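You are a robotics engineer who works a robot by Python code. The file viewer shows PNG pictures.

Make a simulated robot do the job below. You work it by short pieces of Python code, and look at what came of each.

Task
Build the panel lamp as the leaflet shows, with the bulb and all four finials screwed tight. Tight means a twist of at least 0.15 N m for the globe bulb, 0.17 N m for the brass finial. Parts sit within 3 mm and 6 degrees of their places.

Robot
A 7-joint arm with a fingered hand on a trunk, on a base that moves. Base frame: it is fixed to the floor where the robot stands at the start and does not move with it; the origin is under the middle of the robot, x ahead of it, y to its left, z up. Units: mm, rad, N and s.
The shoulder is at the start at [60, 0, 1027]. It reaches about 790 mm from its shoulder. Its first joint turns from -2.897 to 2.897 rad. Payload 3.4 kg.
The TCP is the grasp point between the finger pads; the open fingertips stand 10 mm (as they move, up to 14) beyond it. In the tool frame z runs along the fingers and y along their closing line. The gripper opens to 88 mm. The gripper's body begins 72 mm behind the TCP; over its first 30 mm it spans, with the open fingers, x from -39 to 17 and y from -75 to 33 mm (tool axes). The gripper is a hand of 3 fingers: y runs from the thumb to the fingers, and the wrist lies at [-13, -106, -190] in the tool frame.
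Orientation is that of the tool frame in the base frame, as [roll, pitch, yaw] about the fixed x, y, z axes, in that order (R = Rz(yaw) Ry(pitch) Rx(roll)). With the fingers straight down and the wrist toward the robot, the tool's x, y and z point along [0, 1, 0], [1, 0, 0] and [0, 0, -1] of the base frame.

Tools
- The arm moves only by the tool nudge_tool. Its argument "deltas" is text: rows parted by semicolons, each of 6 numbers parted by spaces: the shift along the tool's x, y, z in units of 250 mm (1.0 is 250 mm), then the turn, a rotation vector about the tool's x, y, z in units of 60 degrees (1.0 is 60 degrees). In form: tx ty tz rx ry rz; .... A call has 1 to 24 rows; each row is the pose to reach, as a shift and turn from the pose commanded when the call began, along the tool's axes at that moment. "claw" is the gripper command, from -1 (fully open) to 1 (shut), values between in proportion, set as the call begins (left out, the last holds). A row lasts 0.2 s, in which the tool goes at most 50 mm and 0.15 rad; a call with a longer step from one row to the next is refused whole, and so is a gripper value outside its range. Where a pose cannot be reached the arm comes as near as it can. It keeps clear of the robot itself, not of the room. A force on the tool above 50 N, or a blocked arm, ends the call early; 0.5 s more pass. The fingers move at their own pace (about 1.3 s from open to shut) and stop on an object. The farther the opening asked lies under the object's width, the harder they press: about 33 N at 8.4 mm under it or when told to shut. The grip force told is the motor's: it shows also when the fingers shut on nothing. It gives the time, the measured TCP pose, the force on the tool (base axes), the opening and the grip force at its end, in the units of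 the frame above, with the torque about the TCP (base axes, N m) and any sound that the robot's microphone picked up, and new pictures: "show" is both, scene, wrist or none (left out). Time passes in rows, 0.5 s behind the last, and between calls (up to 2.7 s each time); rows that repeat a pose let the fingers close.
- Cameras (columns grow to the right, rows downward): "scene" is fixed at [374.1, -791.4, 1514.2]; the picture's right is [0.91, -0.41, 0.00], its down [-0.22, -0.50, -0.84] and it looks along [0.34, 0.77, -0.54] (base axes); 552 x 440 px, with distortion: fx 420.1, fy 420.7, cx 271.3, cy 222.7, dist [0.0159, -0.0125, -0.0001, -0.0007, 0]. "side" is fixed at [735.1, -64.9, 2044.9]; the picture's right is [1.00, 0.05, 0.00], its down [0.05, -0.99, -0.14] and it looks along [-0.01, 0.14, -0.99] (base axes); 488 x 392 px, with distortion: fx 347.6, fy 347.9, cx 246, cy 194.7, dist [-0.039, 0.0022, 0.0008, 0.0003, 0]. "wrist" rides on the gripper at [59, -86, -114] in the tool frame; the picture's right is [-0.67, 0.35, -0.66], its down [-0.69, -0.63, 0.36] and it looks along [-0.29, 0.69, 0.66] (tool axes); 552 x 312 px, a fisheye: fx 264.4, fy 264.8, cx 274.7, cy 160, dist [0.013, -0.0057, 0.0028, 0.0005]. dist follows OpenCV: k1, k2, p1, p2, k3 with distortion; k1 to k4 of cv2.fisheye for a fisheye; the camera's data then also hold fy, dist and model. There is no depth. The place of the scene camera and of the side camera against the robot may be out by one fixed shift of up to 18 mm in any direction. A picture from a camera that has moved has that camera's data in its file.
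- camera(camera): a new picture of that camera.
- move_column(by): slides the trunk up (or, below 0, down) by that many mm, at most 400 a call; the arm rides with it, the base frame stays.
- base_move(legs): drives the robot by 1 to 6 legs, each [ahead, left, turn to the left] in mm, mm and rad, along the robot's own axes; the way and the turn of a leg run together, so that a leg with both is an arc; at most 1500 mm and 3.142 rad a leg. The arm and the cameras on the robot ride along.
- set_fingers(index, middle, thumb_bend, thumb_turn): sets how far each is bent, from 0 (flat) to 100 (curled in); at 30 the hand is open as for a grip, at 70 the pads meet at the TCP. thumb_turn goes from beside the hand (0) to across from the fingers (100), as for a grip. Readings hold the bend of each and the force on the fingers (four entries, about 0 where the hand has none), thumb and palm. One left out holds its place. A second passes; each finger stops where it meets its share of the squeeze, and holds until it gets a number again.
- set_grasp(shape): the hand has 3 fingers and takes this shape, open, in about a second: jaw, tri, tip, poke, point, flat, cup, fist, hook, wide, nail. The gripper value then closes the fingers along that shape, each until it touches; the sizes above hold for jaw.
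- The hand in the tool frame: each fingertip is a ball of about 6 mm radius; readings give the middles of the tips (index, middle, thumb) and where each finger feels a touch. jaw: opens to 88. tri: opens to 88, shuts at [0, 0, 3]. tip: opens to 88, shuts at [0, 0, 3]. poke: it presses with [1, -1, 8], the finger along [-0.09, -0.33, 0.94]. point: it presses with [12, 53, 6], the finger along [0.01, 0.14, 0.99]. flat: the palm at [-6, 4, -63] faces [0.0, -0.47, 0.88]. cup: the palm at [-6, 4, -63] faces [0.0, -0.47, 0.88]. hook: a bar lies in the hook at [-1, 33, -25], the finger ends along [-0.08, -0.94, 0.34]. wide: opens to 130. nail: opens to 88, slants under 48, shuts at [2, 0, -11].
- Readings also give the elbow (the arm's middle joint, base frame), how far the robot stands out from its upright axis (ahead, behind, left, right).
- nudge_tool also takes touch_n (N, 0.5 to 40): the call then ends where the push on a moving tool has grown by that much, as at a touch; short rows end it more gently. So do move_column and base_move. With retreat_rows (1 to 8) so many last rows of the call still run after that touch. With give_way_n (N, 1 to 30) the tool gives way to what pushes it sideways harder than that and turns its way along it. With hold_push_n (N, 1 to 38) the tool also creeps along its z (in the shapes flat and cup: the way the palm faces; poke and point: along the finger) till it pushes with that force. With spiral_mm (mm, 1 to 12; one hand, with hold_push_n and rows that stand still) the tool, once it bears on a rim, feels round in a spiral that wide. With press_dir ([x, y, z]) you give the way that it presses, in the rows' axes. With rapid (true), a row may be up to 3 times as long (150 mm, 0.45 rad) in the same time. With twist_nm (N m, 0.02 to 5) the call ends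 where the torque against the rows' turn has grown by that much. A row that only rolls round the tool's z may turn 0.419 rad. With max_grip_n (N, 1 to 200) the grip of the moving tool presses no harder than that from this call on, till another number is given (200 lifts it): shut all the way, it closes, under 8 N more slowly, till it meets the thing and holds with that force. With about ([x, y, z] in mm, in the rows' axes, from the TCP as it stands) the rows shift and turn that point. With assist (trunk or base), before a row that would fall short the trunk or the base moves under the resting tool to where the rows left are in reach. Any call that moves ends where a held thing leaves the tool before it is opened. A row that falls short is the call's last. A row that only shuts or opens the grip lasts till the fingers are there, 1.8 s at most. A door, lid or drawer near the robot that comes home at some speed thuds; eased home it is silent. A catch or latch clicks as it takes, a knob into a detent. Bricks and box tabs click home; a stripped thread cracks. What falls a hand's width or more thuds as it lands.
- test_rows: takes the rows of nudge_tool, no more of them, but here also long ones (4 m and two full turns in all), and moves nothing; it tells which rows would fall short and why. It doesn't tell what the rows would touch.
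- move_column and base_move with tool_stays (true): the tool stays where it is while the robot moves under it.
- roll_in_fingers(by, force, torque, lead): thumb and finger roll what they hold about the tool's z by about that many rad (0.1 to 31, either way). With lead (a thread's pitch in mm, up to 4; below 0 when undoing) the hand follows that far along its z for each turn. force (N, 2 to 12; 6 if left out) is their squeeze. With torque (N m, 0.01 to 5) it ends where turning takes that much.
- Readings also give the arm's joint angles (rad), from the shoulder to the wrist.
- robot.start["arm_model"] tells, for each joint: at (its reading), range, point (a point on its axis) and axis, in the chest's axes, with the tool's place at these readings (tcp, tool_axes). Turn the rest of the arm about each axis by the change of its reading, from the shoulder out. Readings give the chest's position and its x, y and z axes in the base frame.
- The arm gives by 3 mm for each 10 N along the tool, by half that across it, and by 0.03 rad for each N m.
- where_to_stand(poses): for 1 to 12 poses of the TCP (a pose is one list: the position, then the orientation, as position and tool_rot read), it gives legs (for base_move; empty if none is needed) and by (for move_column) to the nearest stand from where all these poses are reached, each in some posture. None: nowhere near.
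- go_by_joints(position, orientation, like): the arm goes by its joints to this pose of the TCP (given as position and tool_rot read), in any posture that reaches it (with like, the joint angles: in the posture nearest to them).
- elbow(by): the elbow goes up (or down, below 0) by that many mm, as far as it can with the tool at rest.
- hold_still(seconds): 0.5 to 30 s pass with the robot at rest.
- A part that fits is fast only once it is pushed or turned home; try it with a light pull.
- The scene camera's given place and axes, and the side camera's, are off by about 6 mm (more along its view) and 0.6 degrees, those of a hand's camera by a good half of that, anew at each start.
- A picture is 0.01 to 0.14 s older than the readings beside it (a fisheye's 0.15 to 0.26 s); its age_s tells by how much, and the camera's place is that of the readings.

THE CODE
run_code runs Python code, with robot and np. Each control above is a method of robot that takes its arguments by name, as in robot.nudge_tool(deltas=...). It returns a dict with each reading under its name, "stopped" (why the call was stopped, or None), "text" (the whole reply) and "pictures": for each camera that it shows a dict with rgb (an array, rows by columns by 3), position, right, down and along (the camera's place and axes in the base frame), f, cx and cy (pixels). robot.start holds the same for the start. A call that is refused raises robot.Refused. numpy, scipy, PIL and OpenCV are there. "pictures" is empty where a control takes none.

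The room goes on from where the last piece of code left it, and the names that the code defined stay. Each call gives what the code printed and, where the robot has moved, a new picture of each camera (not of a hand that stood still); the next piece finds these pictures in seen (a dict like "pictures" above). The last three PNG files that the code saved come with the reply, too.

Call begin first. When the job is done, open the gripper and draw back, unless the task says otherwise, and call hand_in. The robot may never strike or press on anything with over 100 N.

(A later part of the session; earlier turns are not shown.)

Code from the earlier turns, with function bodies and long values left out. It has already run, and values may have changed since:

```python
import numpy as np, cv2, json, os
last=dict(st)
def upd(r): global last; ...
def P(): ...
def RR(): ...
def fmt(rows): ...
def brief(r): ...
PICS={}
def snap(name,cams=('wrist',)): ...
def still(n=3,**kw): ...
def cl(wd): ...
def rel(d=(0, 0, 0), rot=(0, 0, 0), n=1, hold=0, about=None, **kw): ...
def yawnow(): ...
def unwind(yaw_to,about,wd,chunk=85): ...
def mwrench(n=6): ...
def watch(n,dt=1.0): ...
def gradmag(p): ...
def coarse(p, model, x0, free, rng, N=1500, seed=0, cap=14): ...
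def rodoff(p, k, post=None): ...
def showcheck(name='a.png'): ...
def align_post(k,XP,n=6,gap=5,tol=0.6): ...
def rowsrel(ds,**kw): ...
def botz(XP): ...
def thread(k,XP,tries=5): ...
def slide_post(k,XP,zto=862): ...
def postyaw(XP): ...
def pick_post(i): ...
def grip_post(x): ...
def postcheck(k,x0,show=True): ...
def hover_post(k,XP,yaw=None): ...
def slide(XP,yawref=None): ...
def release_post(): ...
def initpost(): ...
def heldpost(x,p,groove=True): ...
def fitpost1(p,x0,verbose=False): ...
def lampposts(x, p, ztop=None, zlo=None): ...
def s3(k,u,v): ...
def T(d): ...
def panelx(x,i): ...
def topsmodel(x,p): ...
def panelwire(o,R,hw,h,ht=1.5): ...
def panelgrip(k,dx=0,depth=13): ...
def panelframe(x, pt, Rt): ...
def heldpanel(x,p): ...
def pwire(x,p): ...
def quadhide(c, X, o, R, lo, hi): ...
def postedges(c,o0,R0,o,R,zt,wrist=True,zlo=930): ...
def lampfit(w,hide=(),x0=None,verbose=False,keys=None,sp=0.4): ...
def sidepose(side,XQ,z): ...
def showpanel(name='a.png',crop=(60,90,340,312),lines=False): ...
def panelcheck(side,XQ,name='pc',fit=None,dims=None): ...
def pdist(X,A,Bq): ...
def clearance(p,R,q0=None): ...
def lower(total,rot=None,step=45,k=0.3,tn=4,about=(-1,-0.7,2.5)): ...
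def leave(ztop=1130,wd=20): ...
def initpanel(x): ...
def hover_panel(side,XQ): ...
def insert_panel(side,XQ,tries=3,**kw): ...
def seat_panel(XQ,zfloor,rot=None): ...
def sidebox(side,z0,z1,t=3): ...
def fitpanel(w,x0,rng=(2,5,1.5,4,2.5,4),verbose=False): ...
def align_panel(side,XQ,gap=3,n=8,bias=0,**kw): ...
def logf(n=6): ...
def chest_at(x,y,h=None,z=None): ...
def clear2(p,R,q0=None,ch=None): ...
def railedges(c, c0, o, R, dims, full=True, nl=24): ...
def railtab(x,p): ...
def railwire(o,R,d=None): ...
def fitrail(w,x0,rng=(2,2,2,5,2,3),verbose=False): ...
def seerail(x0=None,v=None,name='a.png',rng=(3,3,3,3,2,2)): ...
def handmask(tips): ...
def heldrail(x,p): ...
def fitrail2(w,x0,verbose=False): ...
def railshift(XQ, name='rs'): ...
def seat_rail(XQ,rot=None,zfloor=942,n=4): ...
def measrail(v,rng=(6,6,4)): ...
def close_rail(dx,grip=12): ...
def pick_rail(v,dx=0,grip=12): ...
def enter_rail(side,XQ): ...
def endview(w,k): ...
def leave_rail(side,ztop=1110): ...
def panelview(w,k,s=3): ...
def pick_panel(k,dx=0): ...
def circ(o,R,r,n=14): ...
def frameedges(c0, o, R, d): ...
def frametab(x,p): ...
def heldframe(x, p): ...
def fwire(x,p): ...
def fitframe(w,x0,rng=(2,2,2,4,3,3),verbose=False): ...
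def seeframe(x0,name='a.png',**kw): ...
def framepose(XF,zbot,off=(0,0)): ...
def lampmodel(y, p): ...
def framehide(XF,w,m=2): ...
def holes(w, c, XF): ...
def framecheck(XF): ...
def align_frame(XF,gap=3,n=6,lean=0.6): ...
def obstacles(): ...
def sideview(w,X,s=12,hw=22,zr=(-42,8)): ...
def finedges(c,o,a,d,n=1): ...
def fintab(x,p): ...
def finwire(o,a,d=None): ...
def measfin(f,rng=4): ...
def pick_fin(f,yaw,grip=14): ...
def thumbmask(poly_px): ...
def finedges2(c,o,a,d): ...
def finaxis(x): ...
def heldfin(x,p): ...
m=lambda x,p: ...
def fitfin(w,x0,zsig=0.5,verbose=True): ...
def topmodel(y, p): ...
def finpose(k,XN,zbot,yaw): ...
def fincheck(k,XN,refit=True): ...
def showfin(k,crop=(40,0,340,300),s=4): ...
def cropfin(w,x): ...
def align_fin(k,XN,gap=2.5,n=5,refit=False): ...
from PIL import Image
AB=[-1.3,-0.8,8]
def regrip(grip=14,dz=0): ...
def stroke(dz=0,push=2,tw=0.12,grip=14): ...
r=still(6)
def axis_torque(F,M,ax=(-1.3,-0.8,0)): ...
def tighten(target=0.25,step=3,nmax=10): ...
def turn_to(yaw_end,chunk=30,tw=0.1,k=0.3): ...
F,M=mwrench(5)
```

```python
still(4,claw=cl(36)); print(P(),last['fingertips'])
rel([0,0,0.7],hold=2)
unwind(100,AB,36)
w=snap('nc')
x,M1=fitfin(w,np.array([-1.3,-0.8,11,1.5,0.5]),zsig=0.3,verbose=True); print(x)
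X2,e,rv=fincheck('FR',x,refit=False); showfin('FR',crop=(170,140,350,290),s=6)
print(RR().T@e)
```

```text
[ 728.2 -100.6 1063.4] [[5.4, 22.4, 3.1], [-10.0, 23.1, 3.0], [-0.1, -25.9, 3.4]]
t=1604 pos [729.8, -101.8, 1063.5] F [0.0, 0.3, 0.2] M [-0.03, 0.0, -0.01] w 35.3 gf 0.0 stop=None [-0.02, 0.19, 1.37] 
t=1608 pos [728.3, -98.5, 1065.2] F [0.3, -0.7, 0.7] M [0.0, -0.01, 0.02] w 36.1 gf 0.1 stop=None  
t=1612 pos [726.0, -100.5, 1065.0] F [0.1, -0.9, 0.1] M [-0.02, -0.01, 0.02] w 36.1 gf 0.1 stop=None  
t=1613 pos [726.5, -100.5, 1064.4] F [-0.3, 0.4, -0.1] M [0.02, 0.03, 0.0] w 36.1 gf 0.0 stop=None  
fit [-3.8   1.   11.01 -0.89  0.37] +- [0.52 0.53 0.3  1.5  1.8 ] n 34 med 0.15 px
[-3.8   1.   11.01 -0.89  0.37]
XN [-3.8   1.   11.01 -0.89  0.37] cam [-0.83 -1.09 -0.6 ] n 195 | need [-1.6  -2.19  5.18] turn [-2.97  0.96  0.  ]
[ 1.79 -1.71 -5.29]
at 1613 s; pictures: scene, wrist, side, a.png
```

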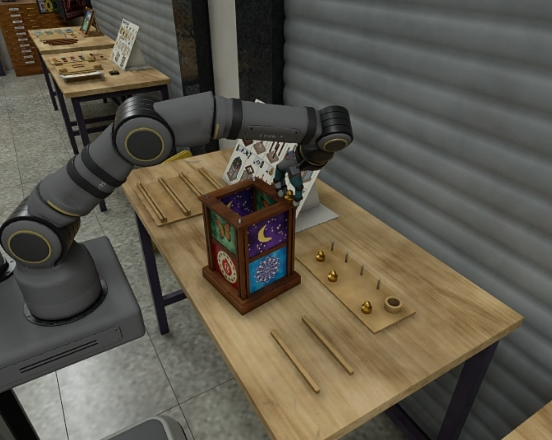

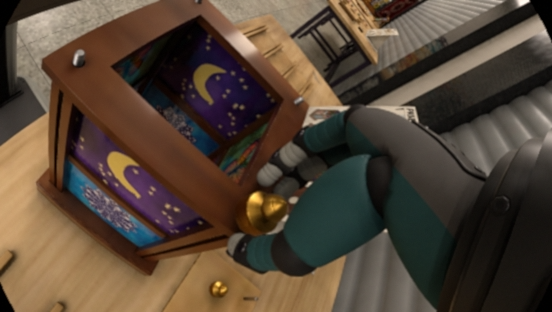

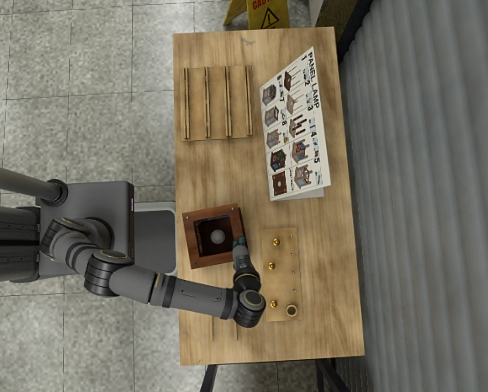

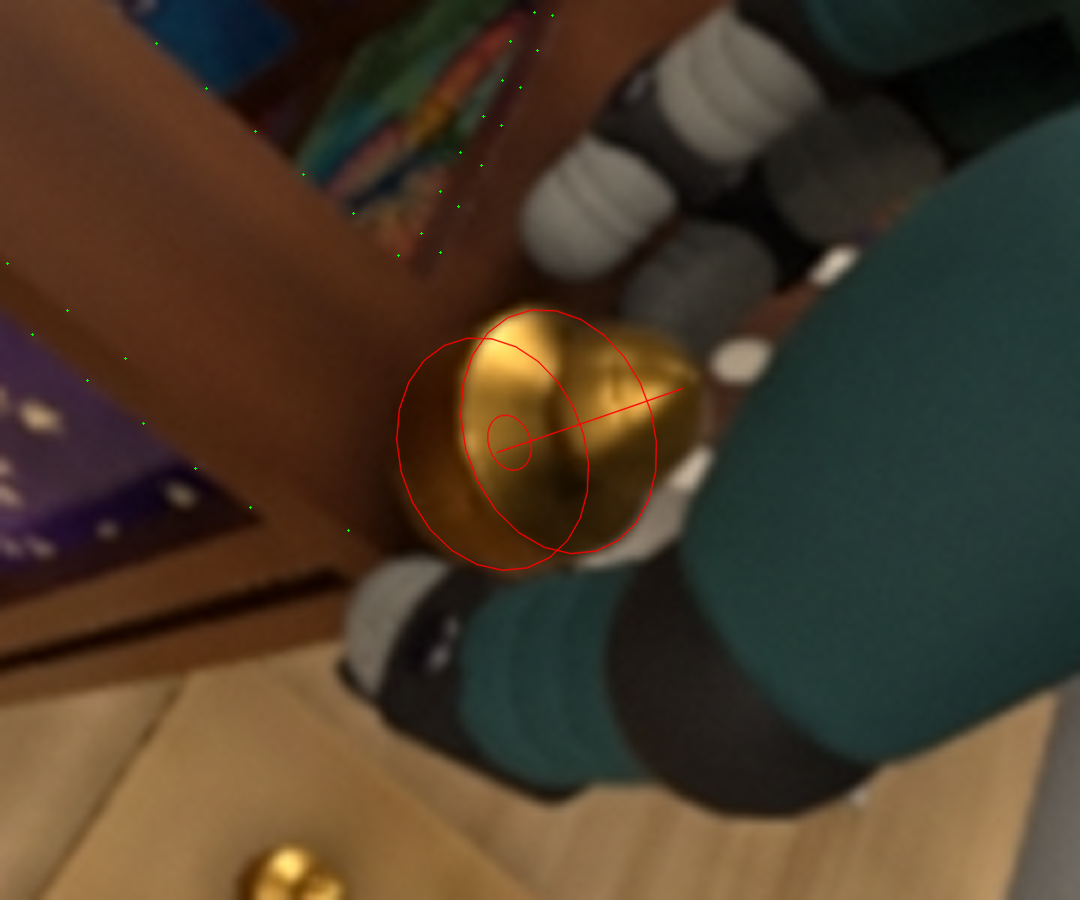

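```python
import cv2
wa=PICS['f2a_wrist']; wb=PICS['nc_wrist']
def shift_of(a,b,box):
    x0,y0,x1,y1=box; s=4
    A=cv2.resize(a['rgb'],None,fx=s,fy=s,interpolation=cv2.INTER_CUBIC).astype(np.float32)
    B=cv2.resize(b['rgb'],None,fx=s,fy=s,interpolation=cv2.INTER_CUBIC).astype(np.float32)
    T=A[y0*s:y1*s,x0*s:x1*s]; m=8*s
    r=cv2.matchTemplate(B[y0*s-m:y1*s+m,x0*s-m:x1*s+m],T,cv2.TM_CCOEFF_NORMED)
    j,i=np.unravel_index(r.argmax(),r.shape); return np.array([i-m,j-m])/s, round(float(r.max()),3)
for nm,box in dict(fin=(244,192,284,226),rodNR=(66,52,88,78),rodFL=(286,92,304,106),corner=(215,160,245,190),edge=(180,215,222,240),nr=(30,55,70,100),tip=(258,160,280,186)).items():
    print(nm,shift_of(wa,wb,box))
print(wa['tcp'],wb['tcp'])
a=wa['rgb'][140:260,190:320]; b=wb['rgb'][140:260,190:320]
Image.fromarray(np.hstack([a,b])).resize((260*6,120*6),Image.LANCZOS).save('a.png')
```

```text
fin (array([0.  , 0.75]), 0.99)
rodNR (array([ 3.75, -6.5 ]), 0.992)
rodFL (array([3.  , 2.25]), 0.975)
corner (array([2.25, 1.  ]), 0.915)
edge (array([ 0.25, -0.25]), 0.969)
nr (array([ 3.75, -8.  ]), 0.955)
tip (array([0.75, 0.5 ]), 0.996)
[ 726.14 -101.05 1067.01] [ 726.54 -100.63 1063.83]
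at 1613 s; pictures: a.png
```

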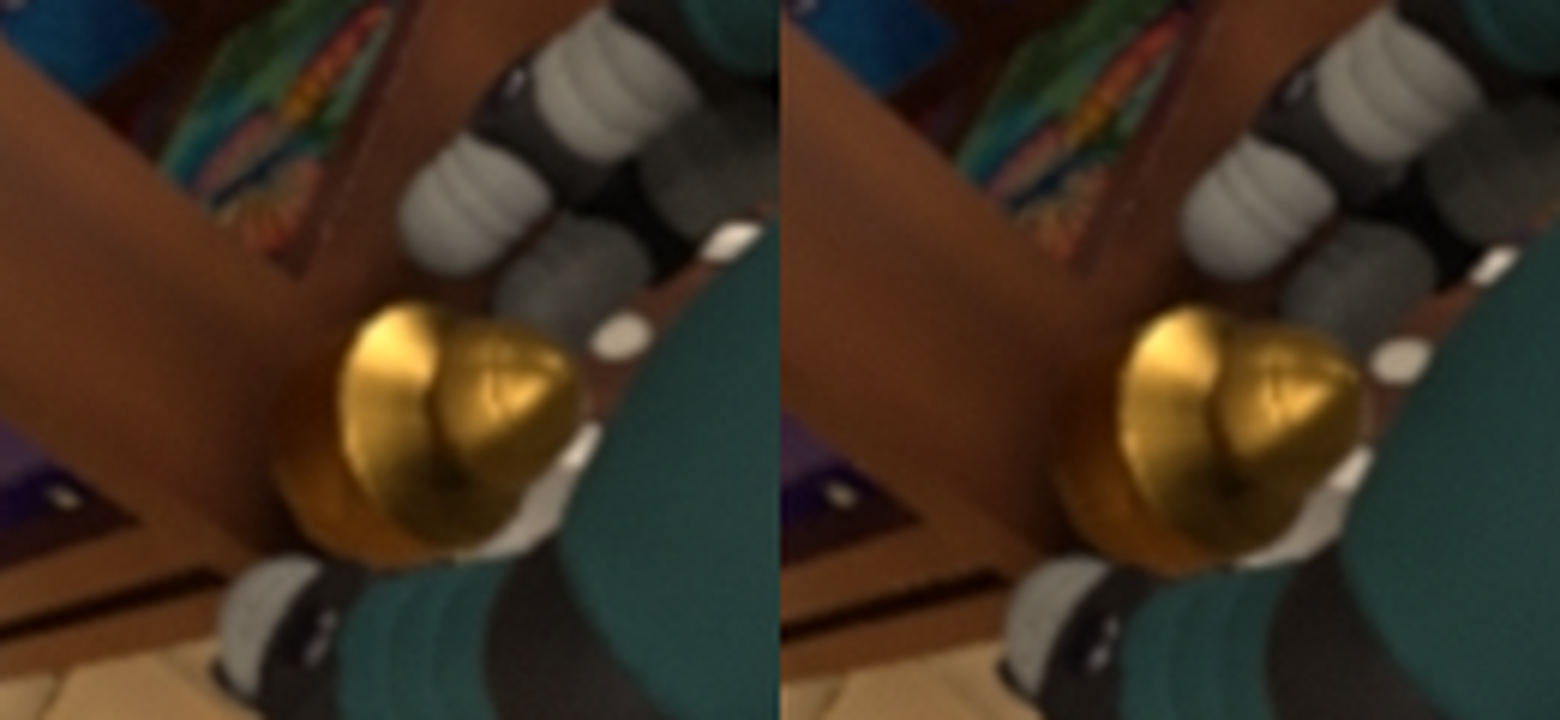

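```python
rel(RR()@np.array([-0.5,0,0.2]),hold=2)
r=regrip(16)
print(turn_to(-100,chunk=50))
F,M=mwrench(4); print(F,M,last['touch'],last['fingertips'])
```

```text
t=1614 pos [726.8, -100.3, 1064.5] F [-1.0, -0.1, 0.4] M [0.0, 0.01, 0.01] w 36.1 gf 0.0 stop=None [0.32, -0.5, 0.34] 
t=1616 pos [726.6, -100.2, 1064.5] F [0.1, -0.4, -0.3] M [-0.03, -0.02, 0.08] w 16.3 gf 10.9 stop=None [6.8, 5.2, 0.0, 0.1, 9.5, 0.0] [[5.0, 12.8, 2.8], [-10.0, 12.0, 3.7], [0.4, -16.0, 1.6]] [[3.2, 10.8, 2.9], [-6.9, 10.6, 4.0], [-0.3, -12.2, 2.5]] [-0.23, 0.41, 0.05]
t=1620 pos [727.0, -100.2, 1064.9] F [-0.9, 0.2, -1.1] M [0.0, -0.01, 0.02] w 16.2 gf 11.3 stop=None [-0.86, 0.46, 0.01] 
   yaw 50.3 [7.3, 5.1, 0.0, 0.0, 9.8, 0.0] [[2.2, 10.9, 3.7], [-6.9, 9.7, 4.8], [0.0, -12.6, 2.0]]
t=1623 pos [728.0, -100.4, 1063.4] F [-0.6, -3.1, 0.4] M [-0.01, 0.0, 0.02] w 15.1 gf 15.8 stop=None [0.31, -2.26, -0.11] 
   yaw 0.0 [7.3, 6.7, 0.1, 0.0, 12.4, 0.0] [[3.8, 10.8, 3.6], [-7.1, 9.8, 2.9], [0.3, -10.6, 2.7]]
t=1626 pos [728.6, -99.3, 1064.2] F [-3.0, -0.7, -0.5] M [0.0, 0.03, 0.03] w 15.2 gf 16.0 stop=None [-2.52, -0.84, -0.01] 
   yaw -50.1 [7.9, 8.1, 0.1, 0.0, 14.1, 0.0] [[4.6, 9.4, 3.6], [-6.7, 9.2, 3.2], [-0.5, -11.2, 2.3]]
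t=1631 pos [729.4, -101.7, 1064.4] F [0.9, 2.7, -0.1] M [0.0, -0.01, -0.01] w 16.5 gf 15.8 stop=None [0.66, 0.78, -0.07] 
   yaw -99.9 [6.8, 7.0, 0.0, 0.0, 10.9, 0.1] [[2.5, 9.8, 1.7], [-6.5, 9.4, 2.8], [0.1, -12.0, 1.9]]
False
[ 0.45  2.51 -0.04] [ 0.02 -0.01  0.01] [[2.9, 10.2, 3.4], [-7.5, 8.5, 3.4], [-0.3, -11.7, 2.5]] [[5.1, 11.9, 2.5], [-10.2, 11.6, 3.2], [-0.3, -16.5, 2.3]]
at 1633 s; pictures: scene, wrist, side
```

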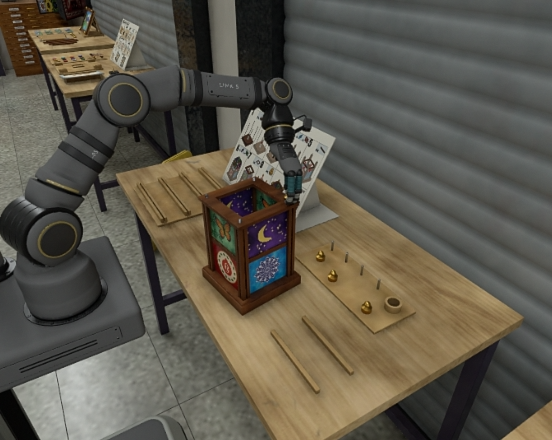

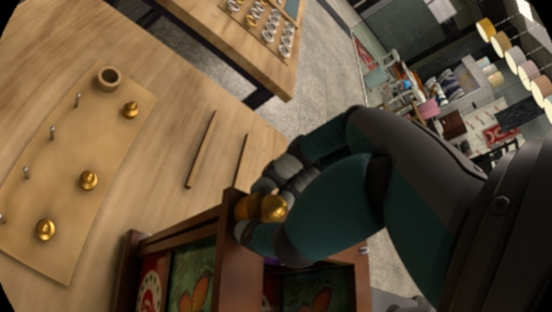

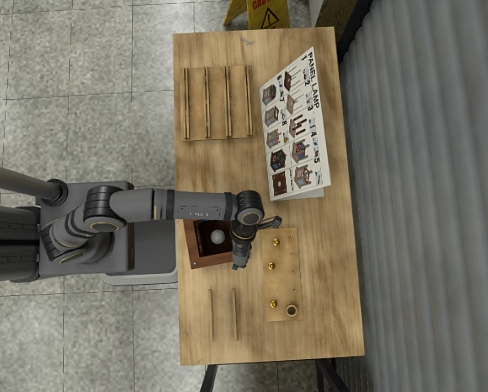

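```python
for dz in (0.5,0.5,0.5,-1.5,-0.5,-0.5):
    rel([0,0,dz],hold=3); print(last['touch'])
rel([0,0,1.0],hold=3)
```

```text
t=1634 pos [729.4, -101.9, 1064.7] F [1.4, 2.4, -1.0] M [0.06, -0.02, 0.01] w 15.4 gf 16.0 stop=None [1.31, 2.87, -1.8] 
[[3.0, 10.3, 3.0], [-6.6, 9.4, 3.3], [-0.3, -12.1, 2.3]]
t=1634 pos [729.5, -101.8, 1064.7] F [1.6, 3.2, -2.6] M [0.01, -0.03, -0.02] w 14.7 gf 16.3 stop=None [1.64, 2.97, -1.62] 
[[2.9, 9.0, 2.9], [-6.8, 9.8, 2.5], [-0.4, -12.2, 1.3]]
t=1635 pos [729.5, -101.8, 1064.8] F [2.1, 2.6, -2.4] M [0.03, 0.0, -0.03] w 14.7 gf 16.2 stop=None [1.67, 2.72, -1.76] 
[[3.1, 9.6, 3.2], [-7.2, 8.9, 2.9], [0.1, -12.0, 1.8]]
t=1636 pos [729.5, -101.8, 1064.6] F [1.7, 3.0, 0.0] M [0.0, -0.05, -0.04] w 14.7 gf 15.8 stop=None [1.69, 2.87, -0.29] 
[[3.3, 10.2, 3.8], [-6.8, 8.6, 3.1], [0.3, -11.7, 1.5]]
t=1637 pos [729.5, -101.6, 1064.6] F [1.3, 2.5, -0.3] M [-0.02, 0.0, 0.01] w 14.6 gf 16.7 stop=None [2.44, 3.08, 0.35] 
[[2.6, 10.6, 2.9], [-6.3, 10.1, 3.3], [0.0, -11.9, 2.3]]
t=1638 pos [729.5, -101.6, 1064.4] F [2.4, 2.9, -0.5] M [-0.01, -0.03, -0.02] w 14.6 gf 16.0 stop=None [2.33, 2.83, -0.1] 
[[2.4, 10.0, 3.2], [-6.7, 9.8, 2.4], [-0.2, -12.3, 2.3]]
t=1639 pos [729.5, -101.6, 1064.5] F [1.7, 2.4, -0.2] M [0.01, -0.01, 0.0] w 14.6 gf 15.5 stop=None [1.98, 3.06, 0.29]
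at 1639 s; pictures: scene, wrist, side
```

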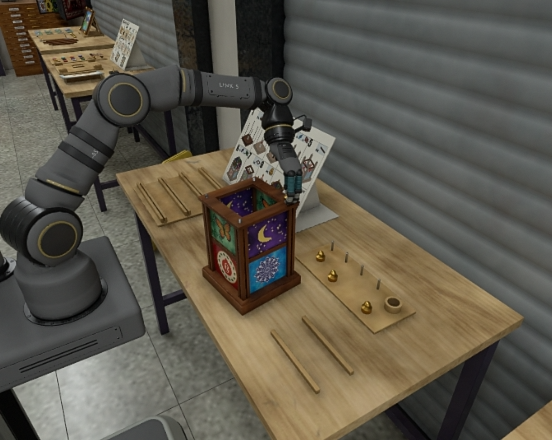

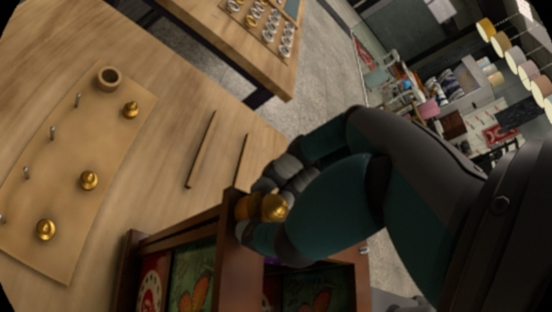

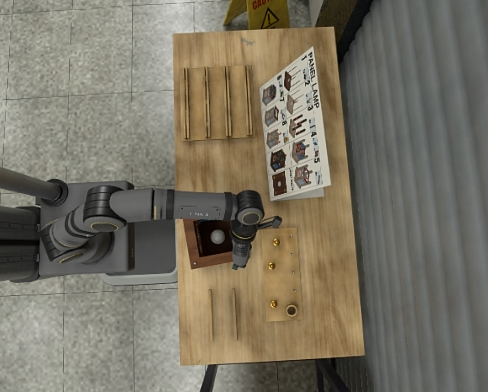

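```python
HIST=[PICS['f2a_wrist'],wb]
def openlook():
    t=unwind(100,AB,36)
    upd(robot.hold_still(seconds=0.5)); w=snap('nc'); HIST.append(w)
    return t,w
t,w=openlook()
for nm,box in dict(fin=(244,192,284,226),rodNR=(66,52,88,78),rodFL=(286,92,304,106),corner=(215,160,245,190),edge=(180,215,222,240)).items():
    print(nm,shift_of(wb,w,box))
r=regrip(16)
print(turn_to(-100,chunk=50))
F,M=mwrench(4); print(F,M,last['touch'],last['fingertips'])
```

```text
t=1645 pos [727.4, -100.3, 1063.9] F [0.6, 0.3, 0.3] M [0.01, -0.01, -0.01] w 36.7 gf 0.1 stop=None  
t=1648 pos [725.5, -100.6, 1065.0] F [0.3, -0.6, 0.0] M [0.02, 0.01, 0.01] w 36.7 gf 0.0 stop=None  
t=1650 pos [726.7, -100.6, 1064.6] F [1.3, -0.9, 0.0] M [0.01, -0.04, 0.0] w 36.7 gf 0.1 stop=None  
fin (array([ 1.25, -0.25]), 0.973)
rodNR (array([ 3.  , -1.25]), 0.995)
rodFL (array([1.  , 0.75]), 0.973)
corner (array([ 1.5, -0.5]), 0.963)
edge (array([ 1.5 , -0.75]), 0.983)
t=1653 pos [726.2, -100.1, 1064.6] F [-2.0, 2.3, -0.3] M [0.02, -0.07, -0.03] w 15.4 gf 16.3 stop=None [9.8, 7.0, 0.0, 0.0, 13.0, 0.1] [[3.5, 11.9, 3.4], [-9.3, 12.7, 2.7], [1.3, -14.1, 1.4]] [[3.1, 9.5, 3.1], [-6.7, 10.2, 2.6], [-0.6, -10.9, 1.7]] [-0.76, 1.02, -0.08]
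t=1656 pos [726.0, -99.0, 1064.0] F [-0.1, 3.4, -0.1] M [-0.02, -0.03, 0.03] w 15.3 gf 16.0 stop=None [-0.56, 3.31, 0.01] 
   yaw 49.7 [10.1, 7.7, 0.0, 0.0, 13.4, 0.1] [[3.4, 9.4, 2.7], [-8.0, 9.0, 3.4], [-0.3, -11.1, 1.1]]
t=1659 pos [728.6, -98.7, 1065.5] F [1.3, 3.0, 1.0] M [0.02, -0.01, 0.03] w 15.2 gf 15.7 stop=None [1.59, 3.78, -0.17] 
   yaw -0.2 [10.3, 6.8, 0.0, 0.1, 14.1, 0.0] [[3.5, 9.3, 3.2], [-7.4, 9.4, 3.2], [-1.4, -10.6, 2.4]]
t=1663 pos [730.8, -97.1, 1064.6] F [4.9, 1.9, -0.6] M [0.0, -0.01, 0.03] w 14.2 gf 15.4 stop=None [4.22, 0.79, -0.47] 
   yaw -50.0 [8.6, 6.3, 0.0, 0.1, 13.3, 0.0] [[3.8, 8.5, 3.4], [-10.0, 9.9, 2.9], [0.0, -10.6, 0.7]]
t=1666 pos [731.9, -100.9, 1064.0] F [3.7, -4.5, -1.5] M [-0.02, -0.01, 0.03] w 14.3 gf 16.0 stop=None [3.58, -3.88, 0.04] 
   yaw -100.1 [9.3, 7.0, 0.1, 0.0, 12.3, 0.0] [[3.8, 9.2, 2.7], [-9.6, 9.7, 3.7], [-0.1, -11.5, 2.3]]
False
[ 3.62 -4.12 -0.11] [-0.   -0.01  0.03] [[4.0, 9.0, 2.4], [-9.0, 10.0, 3.3], [0.2, -11.3, 2.7]] [[6.4, 11.6, 2.7], [-9.9, 12.4, 3.0], [1.0, -13.2, 2.4]]
at 1668 s; pictures: scene, wrist, side
```

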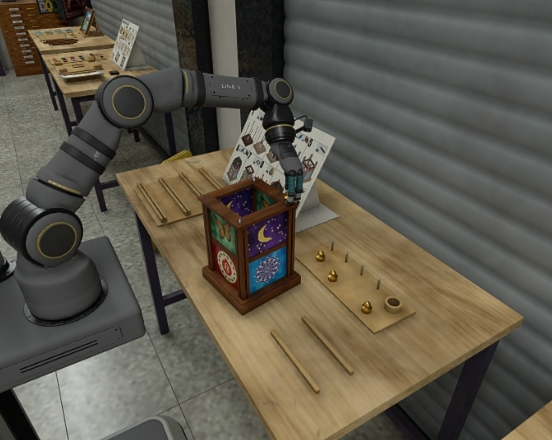

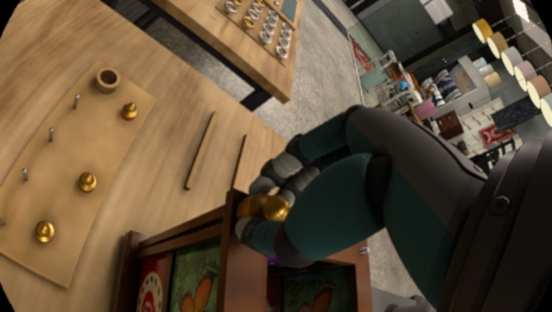

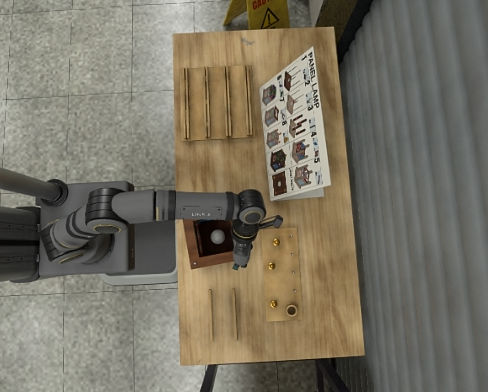

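```python
t,w=openlook()
for ref in (HIST[0],HIST[1],HIST[2]):
    print([ (nm,shift_of(ref,w,box)[0].tolist()) for nm,box in dict(fin=(244,192,284,226),rodNR=(66,52,88,78),rodFL=(286,92,304,106),corner=(215,160,245,190),edge=(180,215,222,240)).items()])
ims=[h['rgb'][160:250,205:300] for h in HIST]
Image.fromarray(np.hstack(ims)).resize((95*len(ims)*4,90*4),Image.LANCZOS).save('a.png')
```

```text
t=1672 pos [730.0, -97.6, 1065.4] F [1.1, 0.3, 1.6] M [0.03, 0.04, 0.02] w 34.5 gf 0.0 stop=stopped in row 4: the force on the tool changed by as much as was asked; the commanded pose now lies on the row's line, as far along as the tool got  ["stopped in row 4: the force on the tool changed by as much as was asked; the commanded pose now lies on the row's line, as far along as the tool got"]
[('fin', [-5.75, -8.0]), ('rodNR', [-4.0, 8.0]), ('rodFL', [-7.0, 6.5]), ('corner', [-3.5, 8.0]), ('edge', [8.0, 8.0])]
[('fin', [-6.25, -8.0]), ('rodNR', [8.0, 3.75]), ('rodFL', [-8.0, 5.75]), ('corner', [6.25, -7.0]), ('edge', [7.5, 8.0])]
[('fin', [-7.25, -8.0]), ('rodNR', [8.0, 3.75]), ('rodFL', [-8.0, 4.75]), ('corner', [4.5, -5.5]), ('edge', [7.25, -7.75])]
at 1673 s; pictures: scene, wrist, side, a.png
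```

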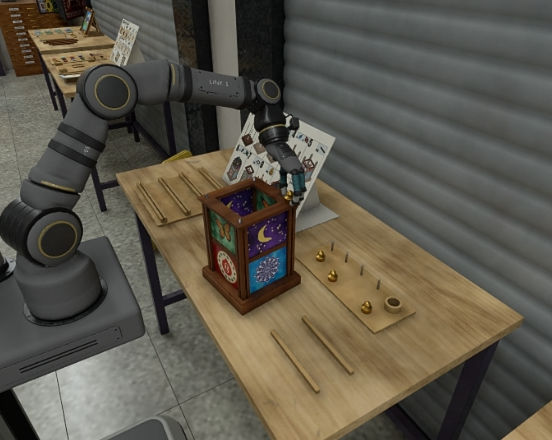

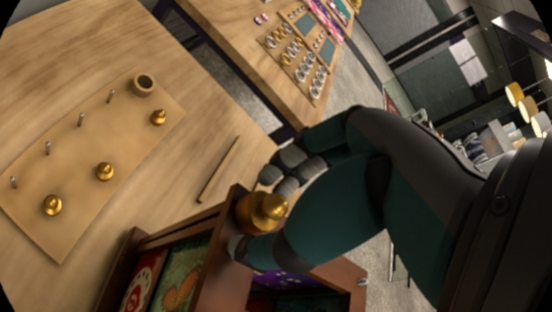

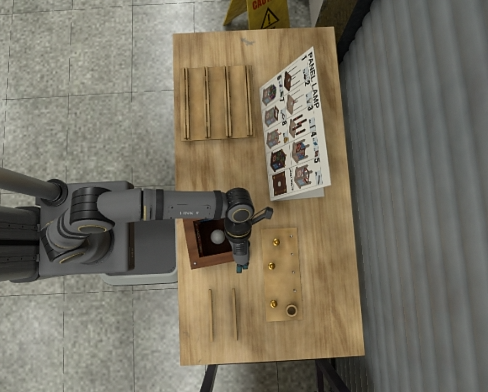

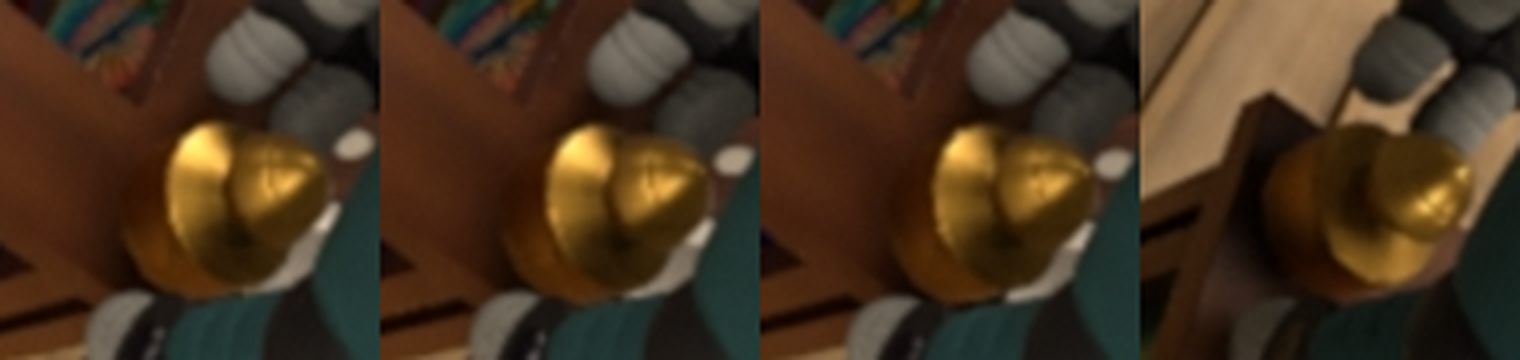

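```python
print(last['finger forces'],last.get('touch'))
HIST.pop()
rel([0,0,1.5],hold=2)
t,w=openlook()
BOX=dict(fin=(244,192,284,226),rodNR=(66,52,88,78),rodFL=(286,92,304,106),corner=(215,160,245,190),edge=(180,215,222,240))
for ref in (HIST[0],HIST[1],HIST[2]):
    print([ (nm,shift_of(ref,w,box)[0].tolist()) for nm,box in BOX.items()])
ims=[h['rgb'][160:250,205:300] for h in HIST]
Image.fromarray(np.hstack(ims)).resize((95*len(ims)*4,90*4),Image.LANCZOS).save('a.png')
```

```text
[0.0, 0.0, 0.0, 0.0, 0.0, 0.0] None
t=1674 pos [730.0, -99.5, 1065.9] F [0.5, -1.0, 0.2] M [-0.02, -0.02, -0.01] w 34.9 gf 0.0 stop=None [0.04, -0.22, 0.31] 
t=1678 pos [728.8, -97.9, 1066.1] F [0.3, 0.7, 0.0] M [0.0, 0.02, -0.04] w 34.9 gf 0.0 stop=None  
t=1681 pos [726.2, -99.7, 1064.6] F [0.3, 0.1, -0.7] M [0.01, 0.0, -0.02] w 34.9 gf 0.1 stop=None  
t=1682 pos [726.6, -98.6, 1066.9] F [0.1, -0.3, -0.1] M [-0.03, 0.01, -0.01] w 34.9 gf 0.0 stop=None  
[('fin', [-5.0, 2.25]), ('rodNR', [2.5, -7.0]), ('rodFL', [0.25, 4.75]), ('corner', [-0.75, 2.75]), ('edge', [-3.5, 0.75])]
[('fin', [-5.0, 1.5]), ('rodNR', [-1.0, -0.75]), ('rodFL', [-2.75, 2.5]), ('corner', [-3.0, 1.5]), ('edge', [-3.5, 1.0])]
[('fin', [-6.25, 1.75]), ('rodNR', [-4.0, 0.5]), ('rodFL', [-3.75, 1.75]), ('corner', [-4.5, 2.0]), ('edge', [-5.0, 1.75])]
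at 1682 s; pictures: scene, wrist, side, a.png
```

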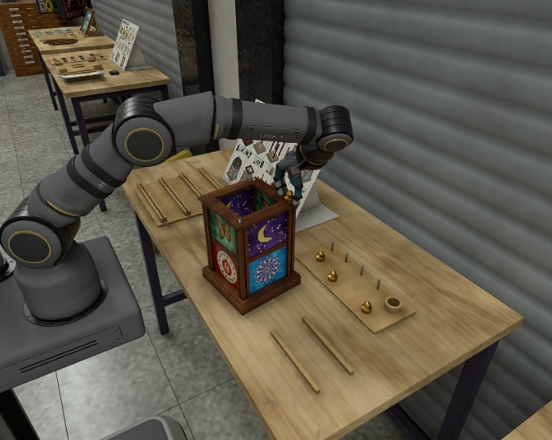

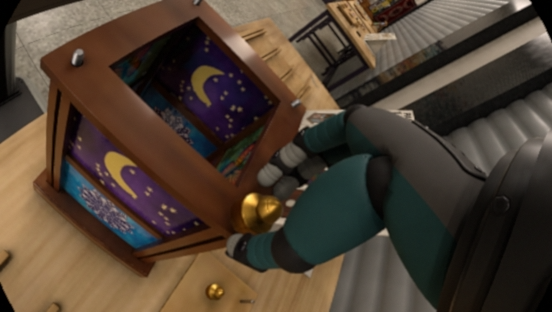

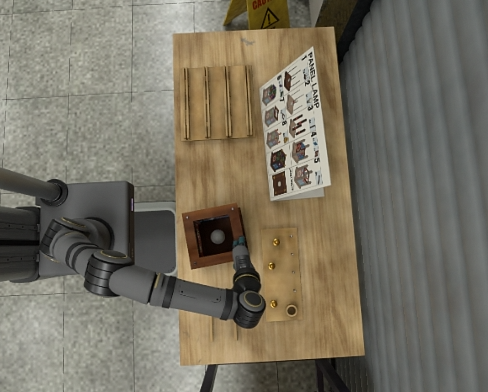

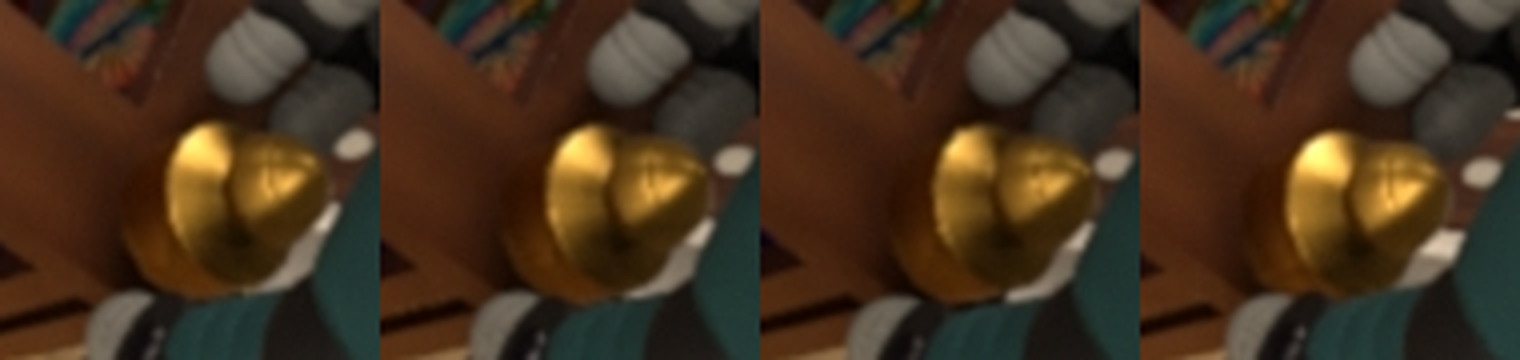

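```python
rel([-0.3,-1.5,0],hold=1)
r=rel([0,0,-5],n=8,touch_n=1.2); print(r['finger forces'],r.get('touch'))
r=rel([0,0,0.9],hold=3); print(r['finger forces'],r.get('touch'))
r=regrip(16)
def gripcentre(n=4):
    T=[];C=[]
    for i in range(n):
        r=upd(robot.hold_still(seconds=0.5)); T.append(r['fingertips']); C.append(r['touch'])
    T=np.mean(T,0); C=np.mean(C,0)
    def cc(p):
        A=2*(p[1:,:2]-p[0,:2]); b=(p[1:,:2]**2).sum(1)-(p[0,:2]**2).sum(); c=np.linalg.solve(A,b); return c,np.linalg.norm(p[0,:2]-c)
    print('tips',T.round(1).tolist(),cc(T),'touch',C.round(1).tolist(),cc(C),r['mean force'])
    return cc(T)[0],cc(C)[0]
gripcentre()
```

```text
t=1683 pos [726.2, -99.1, 1066.8] F [0.9, 0.5, -0.2] M [0.01, 0.01, 0.0] w 34.9 gf 0.1 stop=None  
t=1685 pos [726.9, -101.0, 1062.1] F [0.8, 0.0, 2.2] M [0.05, 0.03, -0.01] w 35.1 gf 0.1 stop=stopped in row 8: the force on the tool changed by as much as was asked; the commanded pose now lies on the row's line, as far along as the tool got  ["stopped in row 8: the force on the tool changed by as much as was asked; the commanded pose now lies on the row's line, as far along as the tool got"]
[1.2, 0.0, 0.0, 0.0, 0.0, 0.0] [[9.1, 25.7, 10.0], None, None]
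t=1686 pos [727.6, -101.0, 1061.6] F [0.3, -0.3, 0.8] M [0.01, -0.02, -0.01] w 34.9 gf 0.2 stop=None [-0.12, 0.1, 0.05] 
[0.0, 0.0, 0.1, 0.0, 0.0, 0.1] None
t=1689 pos [727.4, -102.3, 1062.4] F [2.7, -2.2, 0.9] M [0.01, 0.04, -0.04] w 13.9 gf 15.9 stop=None [12.2, 4.0, 0.0, 0.1, 16.8, 0.1] [[6.6, 14.4, 3.9], [-9.0, 12.5, 3.2], [0.0, -13.9, 2.4]] [[5.9, 12.9, 3.9], [-6.8, 9.5, 2.9], [0.2, -11.2, 3.0]] [1.42, -0.6, 0.48]
tips [[5.0, 14.0, 3.5], [-10.2, 12.7, 3.0], [0.0, -13.9, 2.4]] (array([-1.54,  0.77]), np.float64(14.75585550354734)) touch [[4.3, 11.4, 3.4], [-7.3, 10.2, 2.8], [0.1, -11.2, 2.7]] (array([-0.47,  0.62]), np.float64(11.803108682556676)) [1.68, -0.94, 0.31]
at 1691 s; pictures: scene, wrist, side
```

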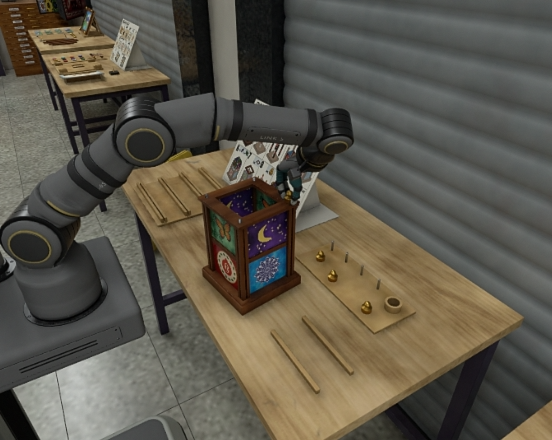

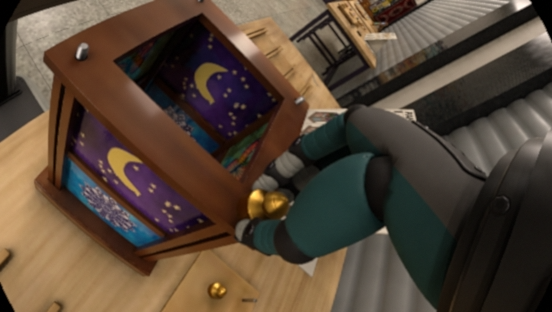

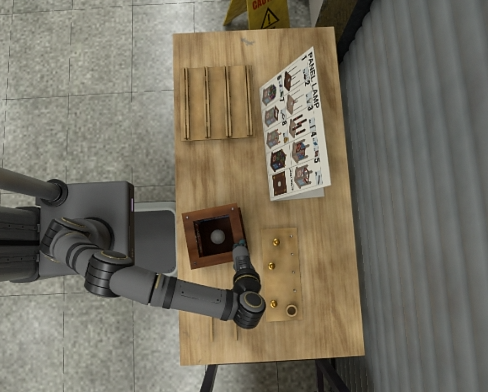

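```python
still(4,claw=cl(34))
r=rel([0,0.5,1.4],hold=3)
r=regrip(20)
still(4)
c1,c2=gripcentre()
AB=[-1.3,float(0.5*(c1[1]+c2[1])),8]; print(AB)
def turn_to(yaw_end,chunk=30,tw=0.1,k=0.35,fmax=5):
    while yawnow()>yaw_end+3:
        F=np.array(last.get('mean force',[0,0,0])); d=np.clip(k*F,-1.3,1.3); d[2]=0
        a=min(chunk,yawnow()-yaw_end)
        r=rel(d,rot=[0,0,-a],n=int(np.ceil(a/4)),hold=3,about=AB,twist_nm=tw)
        print('   yaw %.1f'%yawnow(),r['finger forces'],r.get('touch'))
        if r['stopped']: return True
        if np.linalg.norm(r['mean force'])>fmax: print('force'); return True
    return False
print(turn_to(-100,chunk=33.4))
F,M=mwrench(4); print(F,M,last['touch'],last['fingertips'])
```

```text
t=1694 pos [726.4, -101.2, 1063.9] F [0.3, -0.8, -0.5] M [-0.01, 0.0, 0.01] w 33.0 gf 0.0 stop=None [0.16, 0.09, -0.03] 
t=1696 pos [726.5, -101.3, 1063.7] F [0.2, 0.3, -0.9] M [-0.02, 0.0, -0.01] w 14.0 gf 14.1 stop=None [9.8, 3.9, 0.1, 0.1, 13.4, 0.0] [[4.3, 12.1, 3.5], [-8.8, 12.5, 3.7], [-0.1, -14.3, 2.6]] [[5.0, 10.2, 4.4], [-6.6, 9.1, 1.5], [-0.1, -11.3, 1.9]] [0.17, 0.23, 0.07]
tips [[4.3, 12.1, 3.5], [-8.8, 12.5, 3.7], [-0.1, -14.3, 2.6]] (array([-2.64, -0.31]), np.float64(14.217018852349785)) touch [[5.3, 10.1, 4.1], [-6.6, 9.1, 1.7], [0.1, -12.1, 2.0]] (array([ 0.15, -0.42]), np.float64(11.702779853839656)) [0.51, -0.19, 0.2]
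[-1.3, -0.36658135474027986, 8]
t=1702 pos [727.2, -100.3, 1065.5] F [-1.0, -0.2, 0.2] M [0.02, 0.02, 0.0] w 13.7 gf 13.6 stop=None [0.26, -0.34, 0.16] 
   yaw 67.0 [12.2, 6.3, 0.0, 0.1, 14.8, 0.0] [[4.2, 10.6, 4.3], [-8.1, 8.7, 2.3], [0.5, -12.4, 1.1]]
t=1705 pos [727.8, -97.7, 1065.0] F [0.0, -0.7, 0.3] M [-0.03, 0.08, 0.04] w 12.3 gf 19.9 stop=None [-0.32, -1.94, 0.08] 
   yaw 33.4 [14.9, 7.6, 0.0, 0.0, 19.9, 0.1] [[1.7, 9.5, 3.1], [-7.0, 9.0, 1.9], [0.7, -12.1, 3.0]]
t=1707 pos [728.0, -97.4, 1064.8] F [-2.4, 0.1, -0.2] M [0.04, 0.07, 0.04] w 12.6 gf 20.3 stop=None [-1.85, -0.69, -0.01] 
   yaw 0.2 [12.9, 7.8, 0.1, 0.0, 19.4, 0.0] [[3.7, 10.1, 3.7], [-8.3, 9.8, 1.7], [0.1, -10.4, 2.4]]
t=1710 pos [729.8, -99.4, 1064.1] F [1.2, 0.9, -0.3] M [0.07, -0.02, -0.02] w 13.6 gf 14.1 stop=None [1.41, 0.04, 0.13] 
   yaw -33.4 [11.6, 6.4, 0.0, 0.0, 12.5, 0.0] [[4.8, 9.3, 3.6], [-7.4, 10.1, 2.2], [0.2, -10.7, 1.9]]
t=1712 pos [731.1, -99.2, 1063.6] F [1.2, 0.7, 0.5] M [0.05, -0.01, 0.0] w 13.2 gf 13.5 stop=None [1.25, -0.7, -0.59] 
   yaw -67.0 [12.7, 7.5, 0.1, 0.1, 13.8, 0.0] [[4.3, 9.3, 2.4], [-7.5, 9.6, 2.3], [0.3, -10.4, 3.1]]
t=1715 pos [729.4, -100.0, 1062.9] F [-3.0, 0.2, -0.1] M [0.04, 0.02, -0.04] w 13.1 gf 20.0 stop=None [-1.68, 0.03, 0.1] 
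   yaw -99.9 [11.6, 10.6, 0.0, 0.1, 18.6, 0.0] [[4.8, 11.3, 4.6], [-7.3, 10.8, 2.5], [1.2, -10.9, 3.1]]
False
[-2.76  0.1  -0.11] [-0.02 -0.01 -0.01] [[5.5, 9.8, 6.5], [-6.0, 10.8, 4.2], [1.3, -10.2, 2.0]] [[8.4, 9.1, 2.7], [-9.0, 14.0, 3.2], [1.0, -14.0, 2.3]]
at 1717 s; pictures: scene, wrist, side
```

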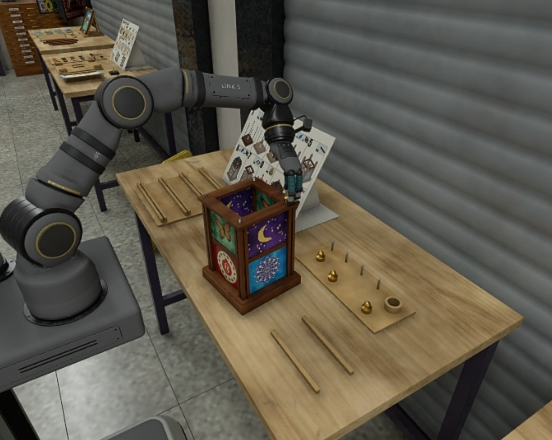

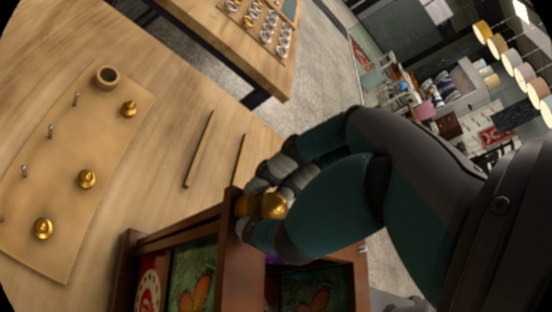

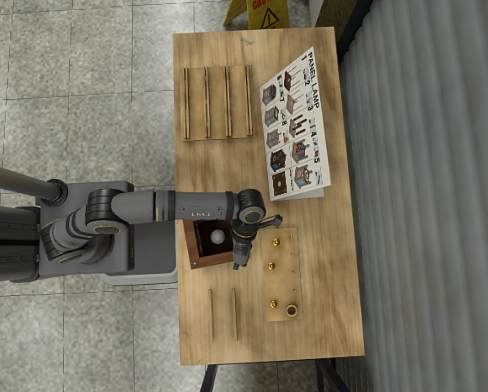

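```python
def back100(up=1.2):
    still(4,claw=cl(35)); rel([0,0,up],hold=1)
    t=unwind(100,[-1.3,-0.6,8],35)
    upd(robot.hold_still(seconds=0.5)); w=snap('nc'); HIST.append(w); return t,w
t,w=back100()
for ref in (HIST[0],HIST[2],HIST[3]):
    print([ (nm,shift_of(ref,w,box)[0].tolist()) for nm,box in BOX.items()])
ims=[h['rgb'][160:250,205:300] for h in HIST]
Image.fromarray(np.hstack(ims)).resize((95*len(ims)*4,90*4),Image.LANCZOS).save('a.png')
print(P())
```

```text
t=1721 pos [731.1, -100.9, 1066.4] F [0.1, 1.1, -0.9] M [-0.02, 0.01, 0.01] w 33.8 gf 0.0 stop=None  
t=1725 pos [729.1, -100.6, 1065.4] F [0.5, 0.0, -0.2] M [-0.01, 0.03, 0.0] w 33.8 gf 0.1 stop=None  
t=1728 pos [727.2, -100.5, 1065.6] F [-0.6, 0.9, 0.4] M [0.0, 0.0, 0.01] w 33.8 gf 0.1 stop=None  
t=1730 pos [728.0, -101.5, 1065.8] F [0.9, 0.2, 0.0] M [0.01, 0.01, -0.01] w 33.8 gf 0.0 stop=None  
[('fin', [-2.75, -0.75]), ('rodNR', [5.5, -8.0]), ('rodFL', [1.0, 3.5]), ('corner', [1.75, -0.25]), ('edge', [-1.0, -2.25])]
[('fin', [-4.25, -1.25]), ('rodNR', [-0.5, -2.75]), ('rodFL', [-3.0, 0.5]), ('corner', [-2.25, -0.75]), ('edge', [-2.75, -1.25])]
[('fin', [1.75, -2.5]), ('rodNR', [3.75, -3.5]), ('rodFL', [0.5, -1.25]), ('corner', [2.0, -2.5]), ('edge', [2.0, -3.0])]
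[ 728.1 -101.7 1065.8]
at 1730 s; pictures: scene, wrist, side, a.png
```

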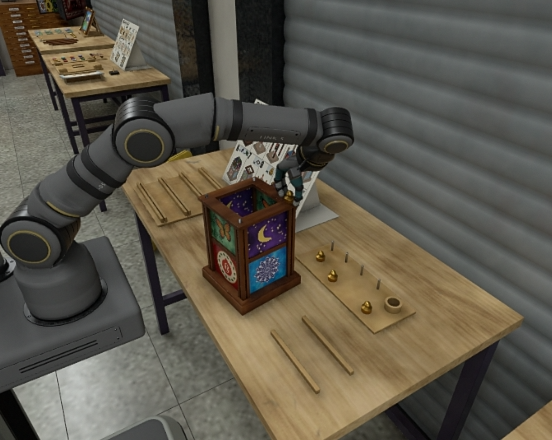

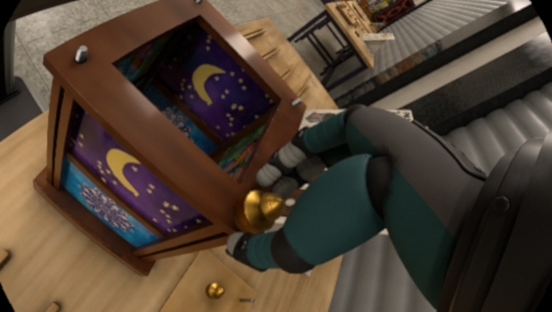

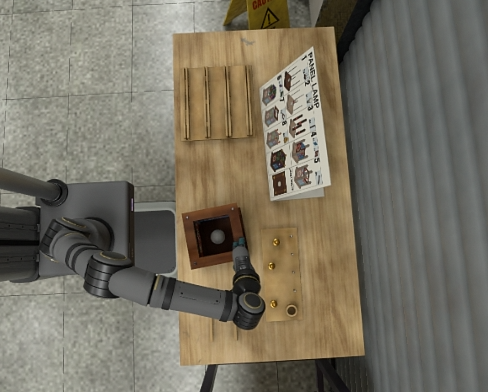

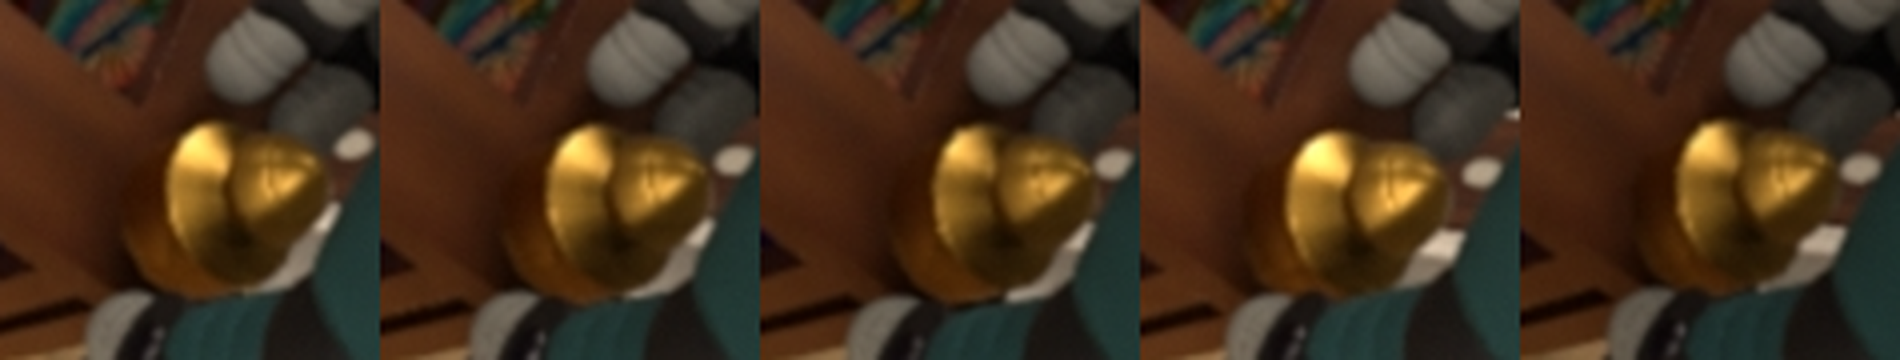

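```python
r=rel(np.array([726.9,-101.0,1063.3])-P(),n=2,hold=3)
r=regrip(16)
still(4)
c1,c2=gripcentre()
AB=[-1.3,float(0.5*(c1[1]+c2[1])),8]; print(AB)
print(turn_to(-100,chunk=33.4))
F,M=mwrench(4); print(F,M,last['touch'],last['fingertips'])
```

```text
t=1731 pos [726.4, -101.3, 1062.9] F [-0.5, -0.2, -0.8] M [-0.02, 0.04, 0.03] w 33.8 gf 0.1 stop=None [-0.06, -0.17, 0.07] 
t=1734 pos [724.4, -101.0, 1062.6] F [-1.9, 0.5, -0.2] M [-0.01, 0.03, 0.03] w 12.8 gf 16.0 stop=None [9.4, 6.0, 0.0, 0.0, 14.4, 0.0] [[3.3, 11.8, 2.6], [-9.9, 12.6, 4.1], [0.5, -15.2, 2.4]] [[2.9, 8.6, 3.8], [-9.6, 9.2, 2.1], [0.3, -11.4, 2.9]] [-1.53, 0.19, 0.08]
tips [[6.2, 11.1, 2.9], [-10.3, 12.7, 4.4], [0.0, -15.0, 1.9]] (array([-3.23, -0.44]), np.float64(14.917520766182678)) touch [[3.6, 9.1, 2.8], [-8.8, 8.8, 3.3], [-1.0, -12.2, 2.0]] (array([-2.41, -0.77]), np.float64(11.570975747975869)) [-2.64, -0.36, 0.06]
[-1.3, -0.6012584632945432, 8]
t=1739 pos [726.0, -99.4, 1062.6] F [-0.6, 1.0, 0.1] M [-0.07, -0.03, 0.12] w 12.6 gf 16.4 stop=stopped in row 9: the torque grew by the amount asked; the commanded pose is now the measured one  ['stopped in row 9: the torque grew by the amount asked; the commanded pose is now the measured one']
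   yaw 72.1 [10.2, 7.3, 0.1, 0.0, 17.4, 0.1] [[4.0, 7.9, 3.3], [-8.0, 9.7, 2.0], [-2.0, -16.7, 6.2]]
True
[1.1  1.01 0.87] [-0.1  -0.06  0.23] [[5.3, 7.9, 2.3], [-8.3, 9.2, 3.0], [-1.2, -16.1, 7.2]] [[5.5, 10.8, 2.1], [-7.7, 13.1, 3.4], [-2.4, -16.0, 1.7]]
at 1741 s; pictures: scene, wrist, side
```

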